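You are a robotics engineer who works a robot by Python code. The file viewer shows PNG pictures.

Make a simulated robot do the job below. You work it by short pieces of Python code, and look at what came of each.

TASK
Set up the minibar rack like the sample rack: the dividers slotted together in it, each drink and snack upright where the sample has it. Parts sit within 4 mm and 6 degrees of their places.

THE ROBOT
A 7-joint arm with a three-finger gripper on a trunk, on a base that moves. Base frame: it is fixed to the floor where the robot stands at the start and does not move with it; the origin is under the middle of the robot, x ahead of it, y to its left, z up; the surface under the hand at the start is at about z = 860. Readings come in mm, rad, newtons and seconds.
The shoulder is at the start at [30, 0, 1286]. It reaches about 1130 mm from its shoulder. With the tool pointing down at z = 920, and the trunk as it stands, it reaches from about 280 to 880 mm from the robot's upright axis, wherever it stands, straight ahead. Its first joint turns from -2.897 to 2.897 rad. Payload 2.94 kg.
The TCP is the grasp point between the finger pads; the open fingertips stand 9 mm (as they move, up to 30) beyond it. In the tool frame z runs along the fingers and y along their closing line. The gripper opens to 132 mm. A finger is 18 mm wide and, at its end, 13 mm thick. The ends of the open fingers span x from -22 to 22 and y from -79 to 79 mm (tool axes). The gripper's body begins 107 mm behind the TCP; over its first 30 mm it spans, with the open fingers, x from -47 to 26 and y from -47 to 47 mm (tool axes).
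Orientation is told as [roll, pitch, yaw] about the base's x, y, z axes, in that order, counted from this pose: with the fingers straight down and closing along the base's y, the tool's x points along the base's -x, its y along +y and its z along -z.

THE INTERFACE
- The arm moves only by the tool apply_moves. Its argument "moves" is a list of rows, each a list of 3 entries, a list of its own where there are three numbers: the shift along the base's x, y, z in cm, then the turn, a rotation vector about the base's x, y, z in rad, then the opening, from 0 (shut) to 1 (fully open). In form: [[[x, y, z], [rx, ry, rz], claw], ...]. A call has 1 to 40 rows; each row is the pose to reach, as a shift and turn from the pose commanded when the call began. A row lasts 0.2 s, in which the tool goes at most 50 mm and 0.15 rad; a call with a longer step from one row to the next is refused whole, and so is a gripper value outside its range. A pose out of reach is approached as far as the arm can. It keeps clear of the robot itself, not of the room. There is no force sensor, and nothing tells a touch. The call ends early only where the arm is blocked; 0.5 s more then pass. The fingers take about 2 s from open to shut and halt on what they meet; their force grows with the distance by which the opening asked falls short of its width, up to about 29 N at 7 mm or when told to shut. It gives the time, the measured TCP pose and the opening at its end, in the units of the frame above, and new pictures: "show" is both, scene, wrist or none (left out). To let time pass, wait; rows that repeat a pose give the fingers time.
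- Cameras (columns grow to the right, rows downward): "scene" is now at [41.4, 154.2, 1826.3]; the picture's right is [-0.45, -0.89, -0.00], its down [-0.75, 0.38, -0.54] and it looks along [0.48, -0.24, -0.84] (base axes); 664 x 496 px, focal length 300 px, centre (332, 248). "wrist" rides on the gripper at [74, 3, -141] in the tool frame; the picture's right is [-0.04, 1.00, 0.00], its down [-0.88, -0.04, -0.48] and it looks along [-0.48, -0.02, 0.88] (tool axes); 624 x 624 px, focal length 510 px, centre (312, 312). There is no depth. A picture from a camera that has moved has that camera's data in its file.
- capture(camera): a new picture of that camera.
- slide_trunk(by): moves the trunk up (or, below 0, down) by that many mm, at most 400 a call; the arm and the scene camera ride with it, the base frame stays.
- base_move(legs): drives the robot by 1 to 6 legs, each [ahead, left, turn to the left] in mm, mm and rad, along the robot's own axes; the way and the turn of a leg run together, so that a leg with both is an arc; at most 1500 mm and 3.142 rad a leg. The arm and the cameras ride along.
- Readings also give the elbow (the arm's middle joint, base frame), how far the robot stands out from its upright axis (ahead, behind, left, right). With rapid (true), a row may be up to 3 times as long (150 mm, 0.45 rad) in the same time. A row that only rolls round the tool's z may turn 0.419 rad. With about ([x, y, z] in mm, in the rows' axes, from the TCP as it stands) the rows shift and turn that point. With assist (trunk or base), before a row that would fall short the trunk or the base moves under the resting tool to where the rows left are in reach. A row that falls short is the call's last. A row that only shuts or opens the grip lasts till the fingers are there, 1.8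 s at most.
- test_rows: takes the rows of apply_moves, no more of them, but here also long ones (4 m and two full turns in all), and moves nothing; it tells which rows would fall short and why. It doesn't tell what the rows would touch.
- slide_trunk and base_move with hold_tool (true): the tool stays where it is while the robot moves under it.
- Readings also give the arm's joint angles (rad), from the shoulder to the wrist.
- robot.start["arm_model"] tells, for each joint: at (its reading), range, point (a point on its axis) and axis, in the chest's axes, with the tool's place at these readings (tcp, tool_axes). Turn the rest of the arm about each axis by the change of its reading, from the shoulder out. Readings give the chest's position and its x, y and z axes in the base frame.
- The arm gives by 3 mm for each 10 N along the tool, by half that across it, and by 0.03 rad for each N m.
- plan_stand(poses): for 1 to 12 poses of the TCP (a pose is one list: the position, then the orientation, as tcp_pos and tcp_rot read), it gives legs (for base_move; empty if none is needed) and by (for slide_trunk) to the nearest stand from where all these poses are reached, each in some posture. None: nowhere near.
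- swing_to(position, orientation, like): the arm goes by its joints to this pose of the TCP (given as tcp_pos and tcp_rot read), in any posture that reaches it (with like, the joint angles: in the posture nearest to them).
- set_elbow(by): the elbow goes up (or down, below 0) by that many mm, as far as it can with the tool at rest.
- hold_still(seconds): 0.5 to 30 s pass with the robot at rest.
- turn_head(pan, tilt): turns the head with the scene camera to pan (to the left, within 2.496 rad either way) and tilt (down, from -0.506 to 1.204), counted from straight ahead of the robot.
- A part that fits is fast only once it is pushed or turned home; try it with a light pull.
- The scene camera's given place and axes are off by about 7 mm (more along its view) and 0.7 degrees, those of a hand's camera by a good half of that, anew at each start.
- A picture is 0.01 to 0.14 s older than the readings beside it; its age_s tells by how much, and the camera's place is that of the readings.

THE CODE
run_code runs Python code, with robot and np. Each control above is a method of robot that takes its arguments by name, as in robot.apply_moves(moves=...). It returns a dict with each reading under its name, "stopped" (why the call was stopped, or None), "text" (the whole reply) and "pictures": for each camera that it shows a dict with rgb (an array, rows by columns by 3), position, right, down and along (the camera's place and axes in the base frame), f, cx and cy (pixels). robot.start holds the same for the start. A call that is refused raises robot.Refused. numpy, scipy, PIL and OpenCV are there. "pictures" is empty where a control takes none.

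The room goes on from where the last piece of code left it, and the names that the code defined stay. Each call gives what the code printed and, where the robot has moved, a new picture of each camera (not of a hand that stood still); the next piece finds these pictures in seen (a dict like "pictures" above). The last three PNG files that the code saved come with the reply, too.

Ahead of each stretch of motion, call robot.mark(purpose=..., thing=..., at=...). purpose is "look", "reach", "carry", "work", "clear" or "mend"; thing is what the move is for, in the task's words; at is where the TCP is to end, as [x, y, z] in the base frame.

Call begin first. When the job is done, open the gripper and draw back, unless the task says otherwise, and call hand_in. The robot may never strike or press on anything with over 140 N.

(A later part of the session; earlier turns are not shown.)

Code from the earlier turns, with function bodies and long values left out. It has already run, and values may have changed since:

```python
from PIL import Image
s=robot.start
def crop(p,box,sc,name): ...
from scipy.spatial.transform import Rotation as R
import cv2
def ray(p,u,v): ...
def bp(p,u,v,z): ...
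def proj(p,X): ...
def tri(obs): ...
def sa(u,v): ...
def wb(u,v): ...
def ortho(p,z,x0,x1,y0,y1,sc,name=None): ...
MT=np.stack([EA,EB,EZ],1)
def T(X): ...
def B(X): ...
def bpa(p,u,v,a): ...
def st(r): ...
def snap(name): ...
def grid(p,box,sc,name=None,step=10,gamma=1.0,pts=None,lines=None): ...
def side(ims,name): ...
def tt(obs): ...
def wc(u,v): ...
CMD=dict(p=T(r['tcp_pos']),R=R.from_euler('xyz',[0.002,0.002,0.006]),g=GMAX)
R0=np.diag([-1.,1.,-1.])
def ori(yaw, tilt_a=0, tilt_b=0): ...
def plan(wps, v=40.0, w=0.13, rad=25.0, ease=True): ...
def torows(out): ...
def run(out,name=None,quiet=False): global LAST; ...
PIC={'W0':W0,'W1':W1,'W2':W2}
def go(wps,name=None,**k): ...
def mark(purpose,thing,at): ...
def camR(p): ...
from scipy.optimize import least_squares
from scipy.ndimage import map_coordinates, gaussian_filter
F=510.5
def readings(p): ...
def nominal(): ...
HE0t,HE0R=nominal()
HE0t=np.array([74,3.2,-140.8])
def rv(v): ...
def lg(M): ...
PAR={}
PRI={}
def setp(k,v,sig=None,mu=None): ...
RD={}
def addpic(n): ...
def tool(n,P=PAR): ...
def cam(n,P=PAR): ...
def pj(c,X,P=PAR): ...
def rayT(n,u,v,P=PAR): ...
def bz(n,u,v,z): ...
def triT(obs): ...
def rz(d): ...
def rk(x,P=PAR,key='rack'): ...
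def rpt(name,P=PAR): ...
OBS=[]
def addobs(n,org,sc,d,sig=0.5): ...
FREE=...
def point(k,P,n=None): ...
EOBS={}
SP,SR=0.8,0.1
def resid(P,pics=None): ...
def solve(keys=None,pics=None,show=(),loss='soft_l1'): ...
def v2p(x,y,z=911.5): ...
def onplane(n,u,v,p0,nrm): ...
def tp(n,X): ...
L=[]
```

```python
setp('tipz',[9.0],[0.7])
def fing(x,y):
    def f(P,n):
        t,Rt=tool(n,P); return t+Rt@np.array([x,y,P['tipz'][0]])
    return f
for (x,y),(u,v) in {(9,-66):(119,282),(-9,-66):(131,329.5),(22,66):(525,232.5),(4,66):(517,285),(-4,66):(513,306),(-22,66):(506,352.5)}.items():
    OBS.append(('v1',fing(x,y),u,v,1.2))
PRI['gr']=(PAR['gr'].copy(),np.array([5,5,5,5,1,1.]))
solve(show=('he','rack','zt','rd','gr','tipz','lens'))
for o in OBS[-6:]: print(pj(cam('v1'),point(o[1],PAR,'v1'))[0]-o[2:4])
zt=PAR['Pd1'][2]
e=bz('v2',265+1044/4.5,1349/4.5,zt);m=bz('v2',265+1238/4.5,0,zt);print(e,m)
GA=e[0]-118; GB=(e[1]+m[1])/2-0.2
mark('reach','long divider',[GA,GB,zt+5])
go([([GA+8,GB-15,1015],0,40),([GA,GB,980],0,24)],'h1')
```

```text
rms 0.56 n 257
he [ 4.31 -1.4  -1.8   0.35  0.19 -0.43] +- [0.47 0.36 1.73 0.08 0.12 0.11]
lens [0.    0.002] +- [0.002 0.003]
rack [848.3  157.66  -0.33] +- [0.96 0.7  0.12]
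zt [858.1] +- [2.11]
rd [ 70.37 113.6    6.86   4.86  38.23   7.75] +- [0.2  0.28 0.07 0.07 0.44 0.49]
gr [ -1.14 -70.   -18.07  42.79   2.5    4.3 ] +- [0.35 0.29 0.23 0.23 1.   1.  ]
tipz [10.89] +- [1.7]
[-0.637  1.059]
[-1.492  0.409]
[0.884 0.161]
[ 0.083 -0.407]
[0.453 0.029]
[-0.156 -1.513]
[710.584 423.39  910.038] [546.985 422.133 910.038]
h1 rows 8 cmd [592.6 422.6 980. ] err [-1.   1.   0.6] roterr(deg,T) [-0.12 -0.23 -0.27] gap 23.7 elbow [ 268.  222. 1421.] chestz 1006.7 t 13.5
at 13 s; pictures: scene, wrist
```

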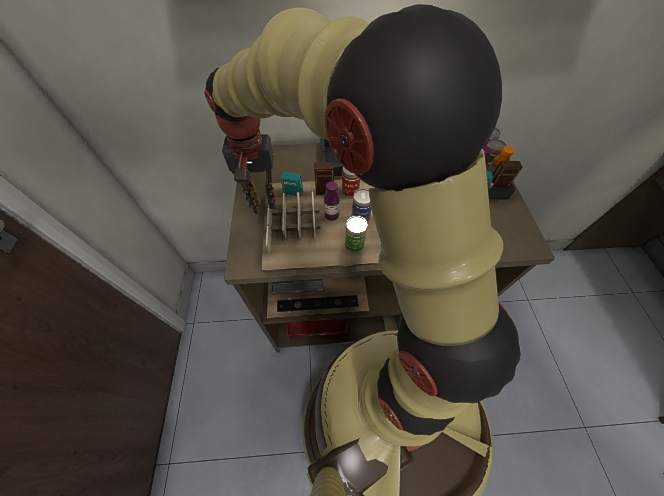

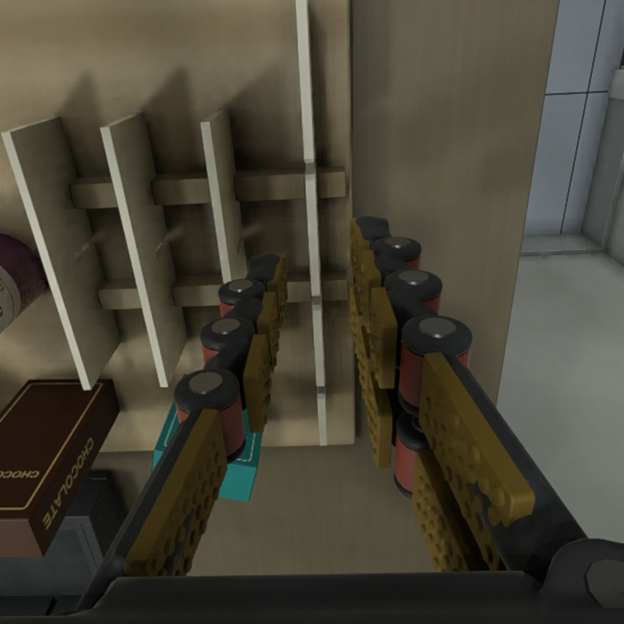

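```python
grid(PIC['h1'],(0,100,250,400),5,'a.png',gamma=0.7)
grid(PIC['h1'],(235,140,405,460),4.5,'b.png',gamma=0.8)
```

```text
at 13 s; pictures: a.png, b.png
```

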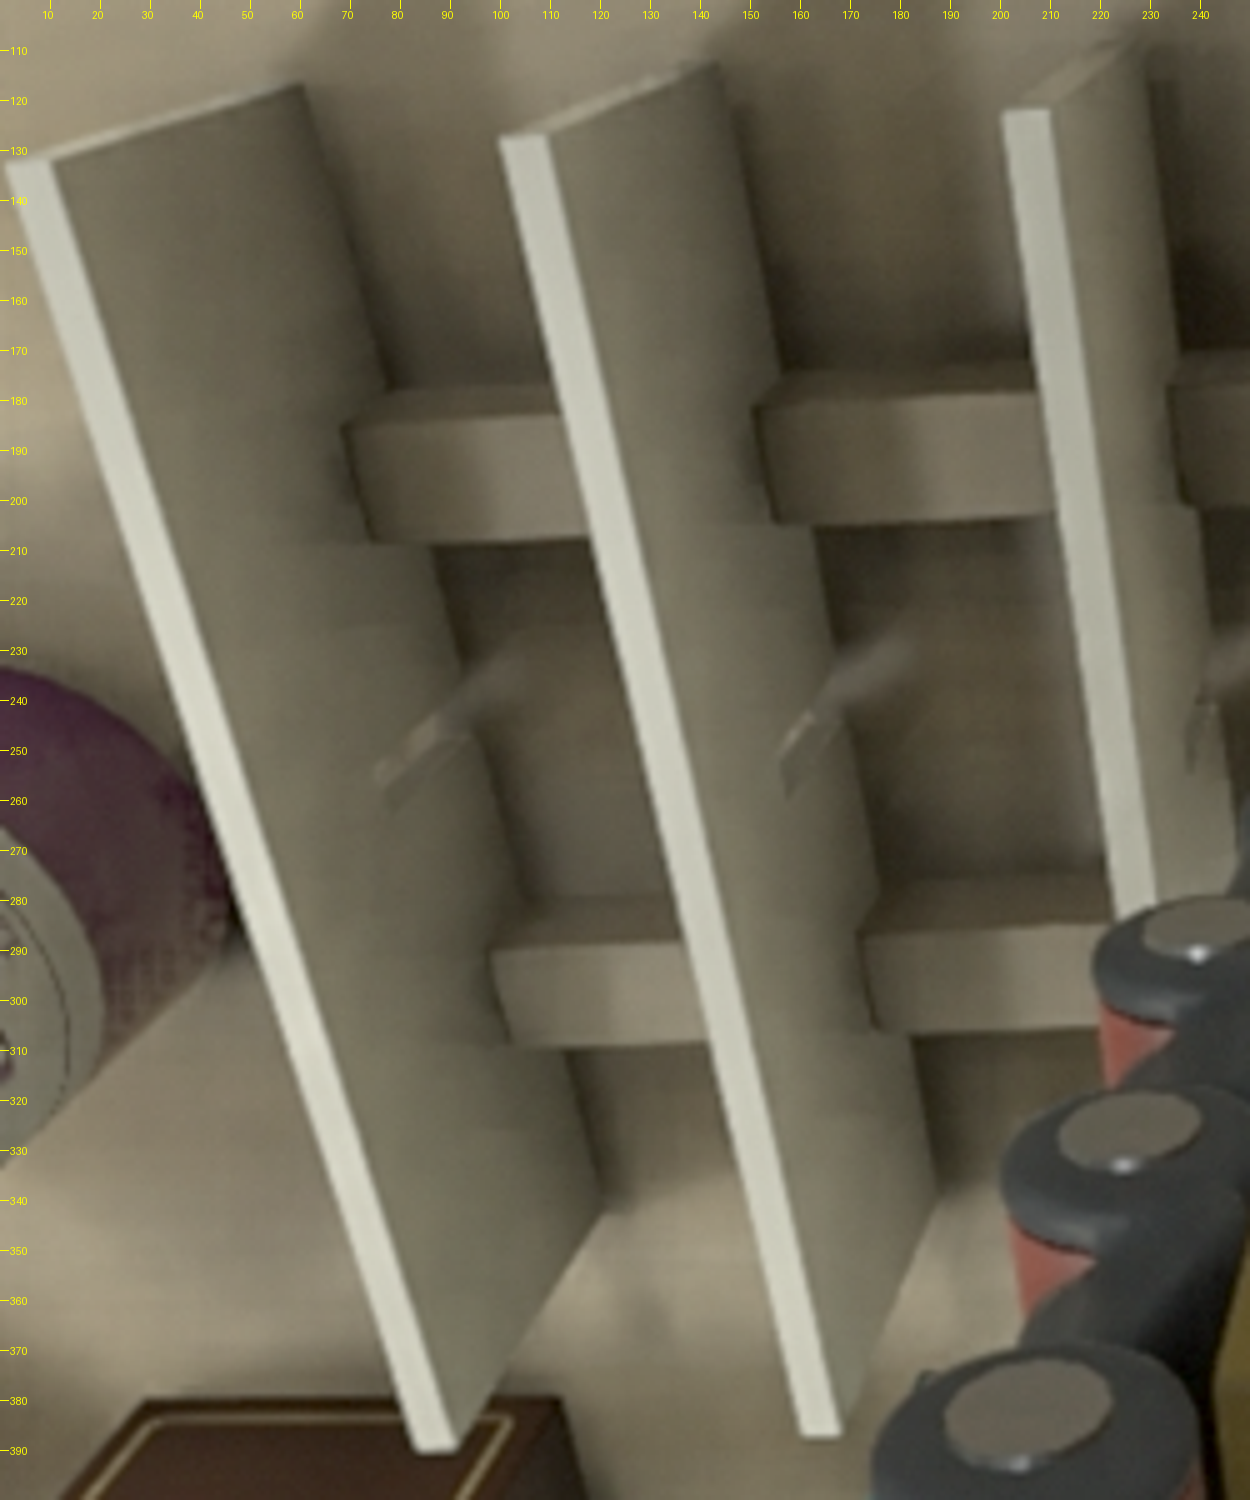

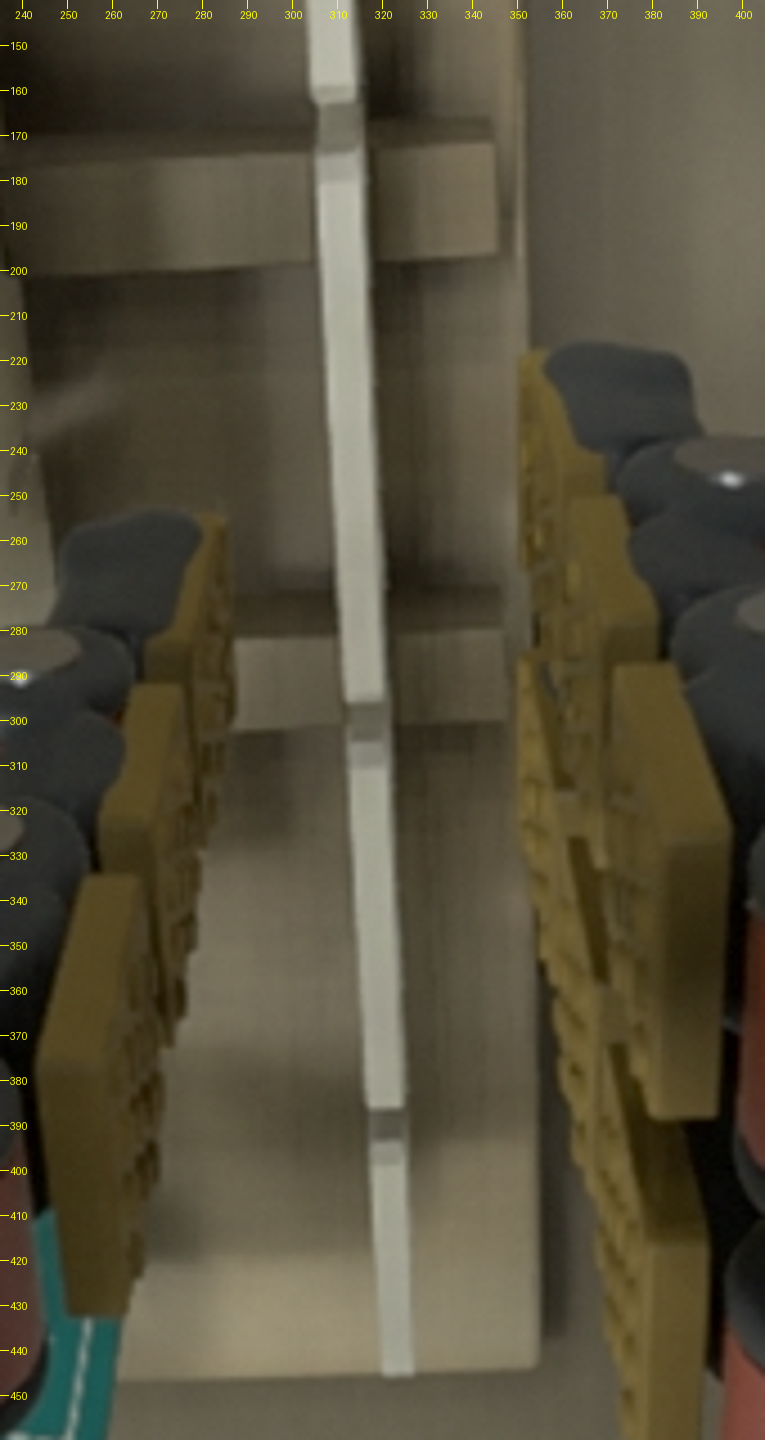

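```python
addpic('h1')
# dividers: pose = a,b,yaw of the centre ; long axis along local x
setp('dz',[864.5,910]); setp('dth',[4.0],[0.5]); setp('sl',[125.0]); setp('ll',[211.,-42.8,18.1,70.,4.2])
setp('d1',[605,304,0.4]); setp('d2',[605,344,0.4]); setp('d3',[605,383,0.4]); setp('d0',[605,422.6,0.4])
def dv(key,x,y,top,P):
    q=P[key]; return rz(q[2])@np.array([x,y,0])+[q[0],q[1],P['dz'][top]]
def dend(key,sx,sy,top):
    return lambda P,n: dv(key,sx*(P['ll'][0] if key=='d0' else P['sl'][0])/2,sy*P['dth'][0]/2,top,P)
def dslot(i,sg,sy=0): return lambda P,n: dv('d0',P['ll'][i]+sg*P['ll'][4],sy*P['dth'][0]/2,1,P)
def ao(n,org,sc,L,sig=0.5):
    for k,x,y in L: OBS.append((n,k,org[0]+x/sc,org[1]+y/sc,sig))
ao('h1',(0,100),5,[(dend('d1',-1,0,1),28,163),(dend('d1',1,0,1),436,1452),(dend('d1',-1,1,0),304,85),(dend('d1',1,1,0),607,1208),(dend('d2',-1,0,1),523,137),(dend('d2',1,0,1),821,1437),(dend('d2',-1,1,0),718,62),(dend('d2',1,1,0),938,1195),(dend('d3',-1,0,1),1026,111),('Pch1',145,1399),('Pch2',560,1396)])
ao('h1',(235,140),4.5,[(dend('d0',1,0,1),398,1376),(dslot(3,-1),385,1108),(dslot(3,1),388,1164),(dslot(2,-1),365,702),(dslot(2,1),368,766),(dslot(1,-1),334,86),(dslot(1,1),341,181)])
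ao('v2',(265,0),4.5,[(dend('d0',1,0,1),1044,1349),(dslot(3,1),1073,1135),(dslot(2,1),1130,745),(dslot(1,1),1207,195),(dslot(1,-1),1222,108),(dend('d3',1,0,1),784,1073),(dend('d2',1,0,1),484,1085),(dend('d1',1,0,1),187,1098)])
ao('v1',(420,0),4.5,[(dend('d1',1,0,1),530,962),(dend('d2',1,0,1),795,951)])
OBS[:]=[o for o in OBS if o[1] not in('Pd1','Pd2')]; del PAR['Pd1'],PAR['Pd2']
PRI['ll']=(PAR['ll'].copy(),np.array([0.01,5,5,5,2.]))
solve(show=('he','rack','zt','rd','gr','dz','sl','ll','d0','d1','d2','d3'))
GRAY={}
def gray(n):
    if n not in GRAY: GRAY[n]=gaussian_filter((PIC[n]['rgb']/255.)**2.2,(0.5,0.5,0))
    return GRAY[n]
def measure(n,name,fn,t=(0.05,0.95),w=2.0,N=10,mask=None,minc=0.06,sig=0.5,pol=0):
    q=pj(cam(n),np.array(fn(PAR,n))); d=q[1]-q[0]; Ln=np.linalg.norm(d); d/=Ln; nr=np.array([-d[1],d[0]])
    N=int(max(1,min(N,Ln*(t[1]-t[0])/3))); A3,B3=np.array(fn(PAR,n))
    ts=np.linspace(t[0],t[1],N+2)[1:-1] if N<3 else np.linspace(t[0],t[1],N)
    cs=pj(cam(n),A3+ts[:,None]*(B3-A3)); ss=np.arange(-w-1.5,w+1.51,0.25); out=[]
    hw=min(2.5,max(0.5,Ln*(t[1]-t[0])/N/2))
    for c in cs:
        if not(5<c[0]<619 and 5<c[1]<619): continue
        if mask is not None and mask[int(c[1]),int(c[0])]: continue
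        g=c+ss[:,None,None]*nr+np.linspace(-hw,hw,5)[None,:,None]*d
        pr=np.stack([map_coordinates(gray(n)[...,k],[g[...,1]-.5,g[...,0]-.5],order=1).mean(1) for k in range(3)],1)
        pr=pr**(1/2.2)
        df=pr[4:]-pr[:-4]; gr=np.linalg.norm(df,axis=1); sm=ss[2:-2]
        if pol: gr=gr*(df.sum(1)*pol>0)
        i=int(np.argmax(gr*(np.abs(sm)<=w)))
        if abs(sm[i])>=w-0.1 or gr[i]/(pr.mean()+0.05)<minc: continue
        lo,hi=max(0,i-4),min(len(gr),i+5); ww=np.clip(gr[lo:hi]-0.5*gr[i],0,None)
        out.append(c+nr*(ww@sm[lo:hi])/ww.sum())
    if out: EOBS[(n,name)]=(fn,np.array(out),sig)
    elif (n,name) in EOBS: del EOBS[(n,name)]
    return len(out)
def seg(f1,f2): return lambda P,n:(point(f1,P,n),point(f2,P,n))
def polymask(polys):
    m=np.zeros((624,624),np.uint8)
    for p_ in polys: cv2.fillPoly(m,[np.array(p_,np.int32)],1)
    return m.astype(bool)
OPENM=[[(0,305),(75,275),(128,275),(137,335),(100,385),(55,450),(15,510),(70,610),(0,624)],[(515,225),(624,245),(624,540),(545,430),(500,355)],[(60,624),(110,570),(540,565),(570,533),(624,533),(624,624)]]
MASK={'v1':polymask(OPENM+[[(335,260),(425,260),(425,332),(335,332)],[(425,220),(540,220),(540,324),(455,324)]]),
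      'v2':polymask(OPENM+[[(90,300),(165,300),(165,378),(90,378)],[(188,250),(300,250),(300,373),(188,373)]]),
      'W1':polymask(OPENM+[[(468,340),(560,380),(560,440),(495,440)],[(410,340),(476,340),(476,400),(425,400)]])}
MASK['W2']=MASK['W1']
def rackedges(n,mask=None,w=2.0):
    c=cam(n)[0]; q=PAR['rack']; cl=rz(q[2]).T@(c-[q[0],q[1],0]); HA,HB,t1,t2,H,fl=PAR['rd']; cnt=0
    sides={'F':('FR','FL',-cl[0],HA),'B':('BR','BL',cl[0],HA),'L':('FL','BL',cl[1],HB),'R':('FR','BR',-cl[1],HB)}
    for sd,(c1,c2,dist,h) in sides.items():
        if dist<h-2 or dist>h+25: cnt+=measure(n,'ot'+sd,seg('ot_'+c1,'ot_'+c2),mask=mask,w=w)
        if dist>h+40: cnt+=measure(n,'ob'+sd,seg('ob_'+c1,'ob_'+c2),mask=mask,w=w,sig=0.9)
        if dist<h-t1-t2-25:
            cnt+=measure(n,'it'+sd,seg('it_'+c1,'it_'+c2),mask=mask,N=12,w=w); cnt+=measure(n,'if'+sd,seg('if_'+c1,'if_'+c2),t=(.2,.8),mask=mask,N=8,sig=0.8,w=w)
    return cnt
for n in ('W1','W2','v1','v2'): print(n,rackedges(n,MASK[n]))
for n,ks in (('v1',('d1','d2')),('v2',('d0','d1','d2','d3')),('h1',('d0','d1','d2','d3'))):
    for k in ks:
        t=(0.03,0.55) if (n,k)==('h1','d3') else (0.03,0.97)
        for sy in(-1,1): measure(n,k+'s%d'%sy,seg(dend(k,-1,sy,1),dend(k,1,sy,1)),t=t,N=12)
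        for sx in(-1,1):
            if (n,k,sx)!=('h1','d3',1): measure(n,k+'e%d'%sx,seg(dend(k,sx,-1,1),dend(k,sx,1,1)),t=(.2,.8),sig=0.25)
solve(show=('he','lens','rack','zt','rd','gr','dz','dth','sl','ll','d0','d1','d2','d3','pose_h1','tipz'))
```

```text
rms 0.64 n 323
he [ 4.29 -1.41 -1.77  0.35  0.19 -0.43] +- [0.42 0.34 1.74 0.07 0.1  0.09]
rack [848.28 157.65  -0.33] +- [0.81 0.64 0.11]
zt [858.1] +- [2.04]
rd [ 70.36 113.6    6.86   4.86  38.22   7.73] +- [0.18 0.23 0.07 0.07 0.43 0.49]
gr [ -1.14 -70.   -18.07  42.79   2.5    4.3 ] +- [0.35 0.27 0.23 0.22 1.   1.  ]
dz [864.45 910.5 ] +- [2.08 1.95]
sl [126.6] +- [0.43]
ll [211.   -43.51  17.73  69.7    4.06] +- [0.01 0.57 0.49 0.43 0.11]
d1 [605.32 302.64   0.49] +- [0.56 0.51 0.17]
d2 [604.82 342.53   0.49] +- [0.56 0.51 0.16]
d3 [604.19 382.67   0.5 ] +- [0.6  0.56 0.21]
d0 [604.86 422.64   0.43] +- [0.83 0.6  0.13]
W1 95
W2 94
v1 106
v2 56
rms 0.55 n 902
he [ 3.94 -1.54 -6.72  0.32  0.38 -0.4 ] +- [0.38 0.27 2.46 0.05 0.07 0.08]
lens [-0.    -0.002] +- [0.002 0.002]
rack [846.84 156.71  -0.4 ] +- [0.68 0.51 0.09]
zt [863.19] +- [2.58]
rd [   70.64   113.71 -1538.74  1550.68    38.21     7.47] +- [0.14 0.18 0.04 0.04 0.31 0.34]
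gr [ -1.23 -69.88 -17.98  42.86   2.5    4.3 ] +- [0.33 0.25 0.22 0.2  1.   1.  ]
tipz [6.74] +- [2.42]
pose_h1 [-0.12  0.7  -1.56  0.03 -0.01  0.02] +- [0.45 0.51 0.45 0.06 0.07 0.05]
dz [868.67 914.85] +- [2.62 2.55]
dth [4.04] +- [0.04]
sl [126.85] +- [0.32]
ll [211.   -43.93  17.33  69.19   4.1 ] +- [0.01 0.4  0.34 0.25 0.11]
d1 [604.46 302.33   0.46] +- [0.49 0.42 0.1 ]
d2 [604.09 342.32   0.46] +- [0.5  0.45 0.1 ]
d3 [603.77 382.3    0.45] +- [0.52 0.49 0.11]
d0 [604.4  422.41   0.39] +- [0.68 0.55 0.1 ]
at 13 s; pictures: none, as the robot has not moved
```

```python
PAR['rd'][2:4]=[6.9,5.04]; PRI['rd']=(PAR['rd'].copy(),np.array([5,5,.05,2,5,5.]))
setp('tipz',[9.0],[0.05]); PRI['he']=(np.zeros(6),np.array([4,4,4,.4,.4,.4]))
OBS[:]=[o for o in OBS if o[1] not in('gt_L','gt_R')]; PAR['gr'][0]=0; PRI['gr'][0][0]=0
solve(show=('he','lens','rack','zt','rd','gr','dz','dth','sl','ll','d0','d1','d2','d3','pose_h1','tipz'))
def intool(n,u,v,ax,val):
    o,d=rayT(n,u,v); t,Rt=tool(n); o=Rt.T@(o-t); d=Rt.T@d; return o+d*(val-o[ax])/d[ax]
for x,u,v in((9,285.5,254.5),(-9,288,298),(22,350,218),(4,350.3,266),(-4,350,285.5),(-22,349.6,325)): print(np.round(intool('h1',u,v,0,x),1))
def ondiv(n,key,u,v,sy):
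    q=PAR[key]; o,d=rayT(n,u,v); o=rz(q[2]).T@(o-[q[0],q[1],PAR['dz'][0]]); d=rz(q[2]).T@d; return np.round(o+d*(sy*2-o[1])/d[1],1)
print('d1',[ondiv('v1','d1',420+x/4.5,y/4.5,-1).tolist() for x,y in[(488,476),(484,500),(531,486),(529,512)]])
print('d2',[ondiv('v1','d2',420+x/4.5,y/4.5,-1).tolist() for x,y in[(748,464),(744,488),(803,474),(800,500)]])
print('d3',[ondiv('v2','d3',265+x/4.5,y/4.5,-1).tolist() for x,y in[(746,514),(768,527),(768,564),(745,553)]])
print('h1 d1',[ondiv('h1','d1',x/5,100+y/5,1).tolist() for x,y in[(372,770),(388,812)]],'d2',[ondiv('h1','d2',x/5,100+y/5,1).tolist() for x,y in[(779,757),(788,797)]])
print('long slot depth',[ondiv('v2','d0',265+x/4.5,y/4.5,-1).tolist() for x,y in[(1130,131),(1131,176),(1060,660),(1058,695)]])
t,Rt=tool('h1'); print('tool',t,lg(Rt@R0.T))
```

```text
rms 0.52 n 902
he [ 4.07 -1.51 -4.19  0.35  0.33 -0.44] +- [0.38 0.27 0.51 0.05 0.07 0.08]
lens [ 0.    -0.002] +- [0.002 0.002]
rack [846.93 156.9   -0.34] +- [0.68 0.51 0.09]
zt [860.88] +- [0.9]
rd [ 70.66 113.68   6.9    5.05  38.27   7.55] +- [0.14 0.18 0.05 0.09 0.31 0.34]
gr [ -0.   -69.86 -17.97  42.87   2.5    4.3 ] +- [5.   0.25 0.22 0.2  1.   1.  ]
tipz [9.] +- [0.05]
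pose_h1 [-0.19  0.62 -1.63  0.04  0.01  0.03] +- [0.45 0.52 0.45 0.06 0.06 0.05]
dz [866.32 912.44] +- [1.  0.8]
dth [4.03] +- [0.04]
sl [126.8] +- [0.32]
ll [211.   -43.86  17.35  69.2    4.1 ] +- [0.01 0.4  0.34 0.25 0.1 ]
d1 [604.51 302.31   0.5 ] +- [0.49 0.42 0.1 ]
d2 [604.1  342.28   0.51] +- [0.5  0.45 0.1 ]
d3 [603.74 382.24   0.5 ] +- [0.52 0.49 0.11]
d0 [604.29 422.33   0.45] +- [0.68 0.56 0.1 ]
[  9.  -11.6  29.9]
[ -9.  -11.8  30.2]
[22.  12.  29.9]
[ 4. 12. 29.]
[-4.  11.9 29.2]
[-22.   11.8  30.8]
d1 [[-2.1, -2.0, 5.5], [1.4, -2.0, 5.2], [-2.6, -2.0, 23.2], [0.9, -2.0, 23.9]]
d2 [[-2.0, -2.0, 5.3], [1.4, -2.0, 5.5], [-2.5, -2.0, 22.9], [1.1, -2.0, 23.6]]
d3 [[-2.3, -2.0, 9.0], [-2.5, -2.0, 23.3], [1.8, -2.0, 24.8], [2.5, -2.0, 9.9]]
h1 d1 [[-2.8, 2.0, 24.1], [2.0, 2.0, 23.4]] d2 [[-1.8, 2.0, 23.2], [2.5, 2.0, 23.0]]
long slot depth [[-46.3, -2.0, 23.4], [-41.6, -2.0, 25.7], [15.2, -2.0, 22.0], [19.5, -2.0, 22.9]]
tool [591.434 424.198 978.965] [-0.073 -0.214 -0.242]
at 13 s; pictures: none, as the robot has not moved
```

```python
def grip(g,name=None,n=1):
    return run([(CMD['p'].copy(),CMD['R'],g)]*n,name)
mark('reach','long divider',[592,422,919])
go([([592.5,421.5,919.5],0.6,18)],'g1a',v=25)
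grip(0,'g1b')
side([Image.fromarray(PIC['g1a']['rgb']),Image.fromarray(PIC['g1b']['rgb'])],'a.png')
```

```text
g1a rows 4 cmd [592.5 421.5 919.5] err [ 0.9  1.4 -1.9] roterr(deg,T) [-0.34 -0.    0.21] gap 18.8 elbow [ 291.  234. 1408.] chestz 1006.7 t 14.9
g1b rows 1 cmd [592.5 421.5 919.5] err [ 1.6  0.8 -1. ] roterr(deg,T) [-0.34 -0.    0.21] gap 4.1 elbow [ 291.  234. 1408.] chestz 1006.7 t 15.8
at 16 s; pictures: scene, wrist, a.png
```

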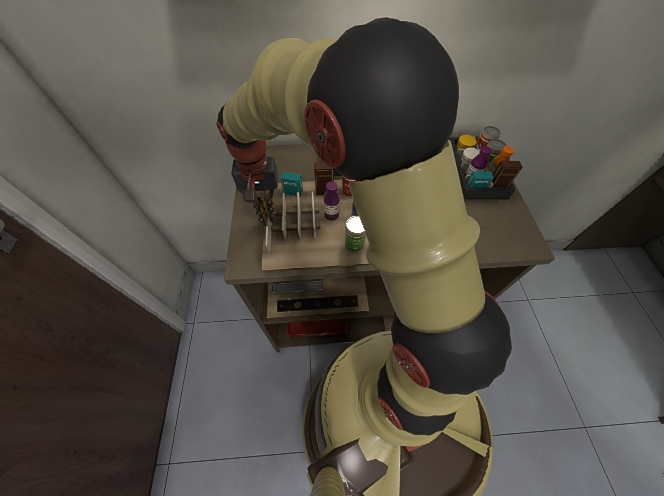

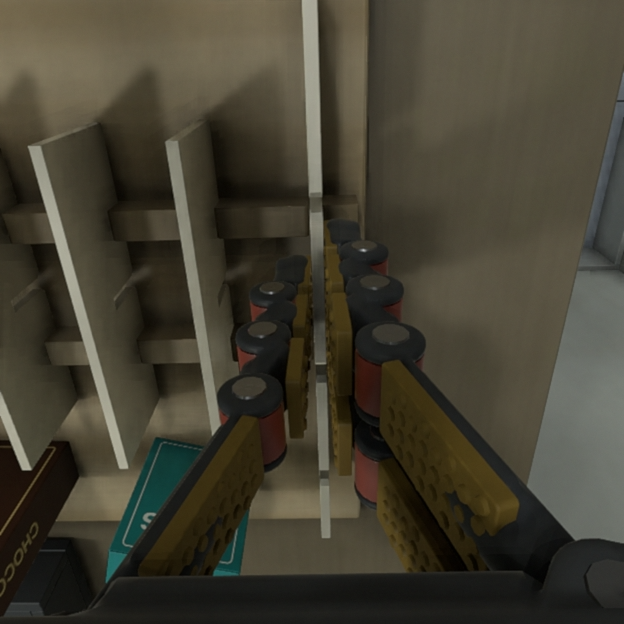

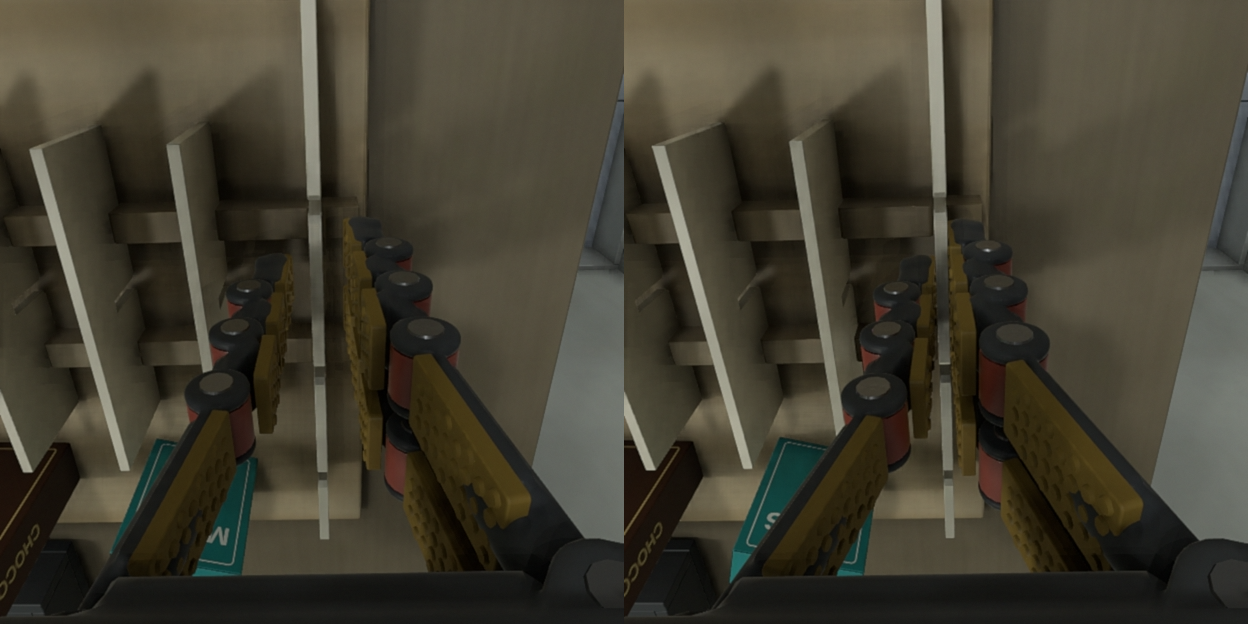

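```python
mark('carry','long divider',[847,168,921])
go([([592.5,421.5,1005],None,None),([755,415,1005],-35,None),([845,290,990],-90.3,None)],'c1a',rad=45)
go([([847,168,964],-90.3,None)],'c1b')
side([Image.fromarray(PIC['c1a']['rgb']),Image.fromarray(PIC['c1b']['rgb'])],'a.png')
```

```text
c1a rows 16 cmd [845. 290. 990.] err [ 0.5  1.2 -2.2] roterr(deg,T) [0.06 0.29 0.19] gap 4.1 elbow [ 441.  202. 1333.] chestz 1007.4 t 20.1
c1b rows 5 cmd [847. 168. 964.] err [-0.5  1.8  2.1] roterr(deg,T) [0.06 0.29 0.19] gap 4.1 elbow [ 438.  151. 1334.] chestz 1006.9 t 21.6
at 22 s; pictures: scene, wrist, a.png
```

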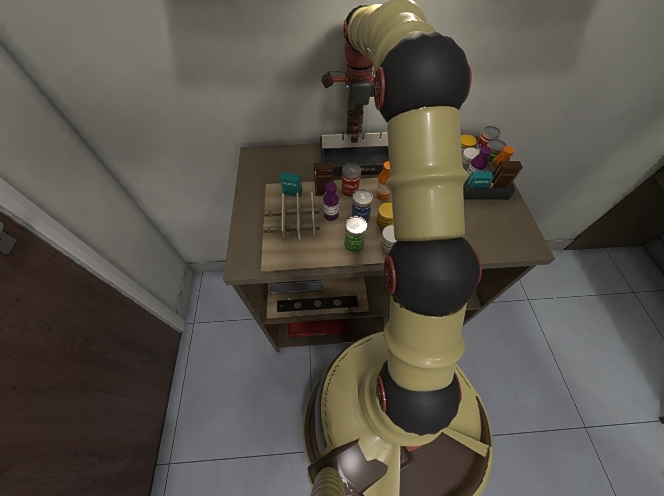

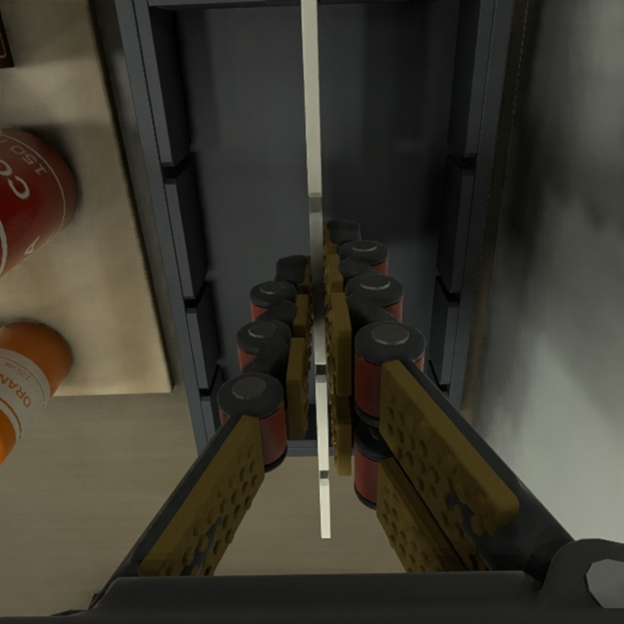

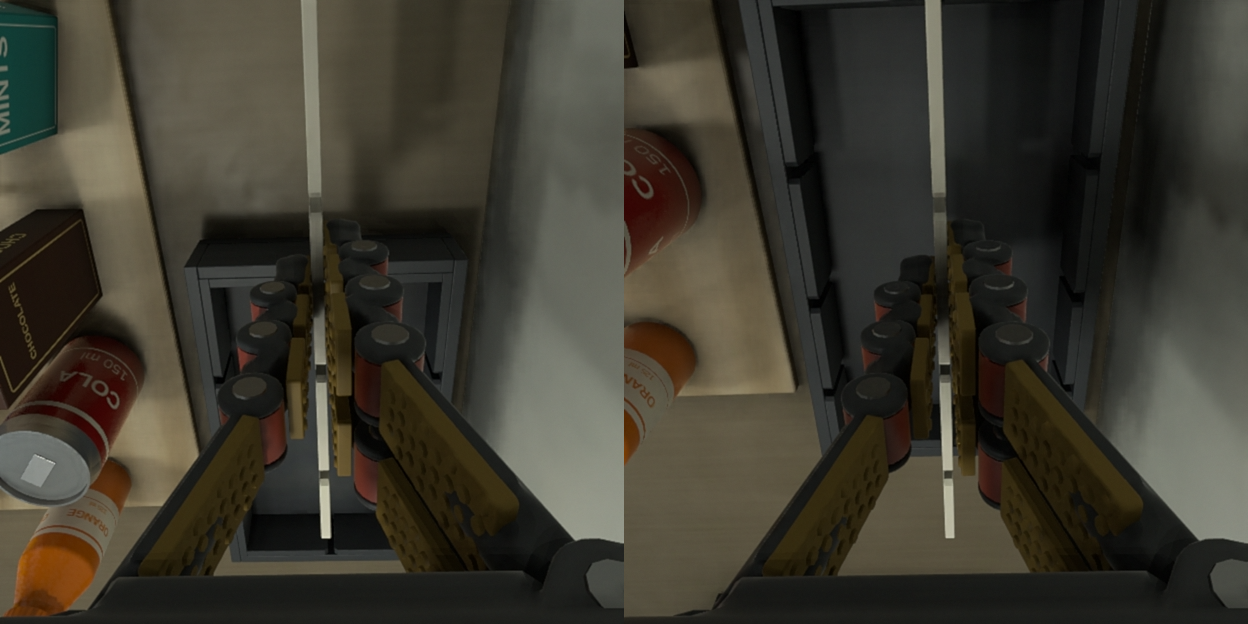

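```python
for n in('g1a','g1b','c1a','c1b'): addpic(n)
def racklines(n):
    L=[]
    for k in('ot','it','if'): L.append(pj(cam(n),np.array([rpt(k+'_'+c) for c in('FR','FL','BL','BR','FR')])))
    HA,HB,t1,t2,H,fl=PAR['rd'];g=PAR['gr'];w,m=g[4],g[5]
    for sa_ in(-1,1):
        for i in(1,2,3): L.append(pj(cam(n),np.array([rk([sa_*(HA-t1-t2),g[i]+dy,z]) for dy,z in((-m,H),(-w,H-2),(-w,fl),(w,fl),(w,H-2),(m,H))])))
        L.append(pj(cam(n),np.array([rk([g[0]+dy,sa_*(HB-t1-t2),z]) for dy,z in((-m,H),(-w,H-2),(-w,fl),(w,fl),(w,H-2),(m,H))])))
    return L
grid(PIC['c1b'],(100,0,520,470),3.2,'a.png',gamma=0.5,lines=racklines('c1b'),step=20)
grid(PIC['c1a'],(170,215,480,575),4,'b.png',gamma=0.5,step=20)
side([grid(PIC['c1b'],(140,140,230,410),5,gamma=0.5),grid(PIC['c1b'],(410,140,500,410),5,gamma=0.5),grid(PIC['c1b'],(285,280,360,550),5,gamma=0.7)],'c.png')
```

```text
at 22 s; pictures: a.png, b.png, c.png
```

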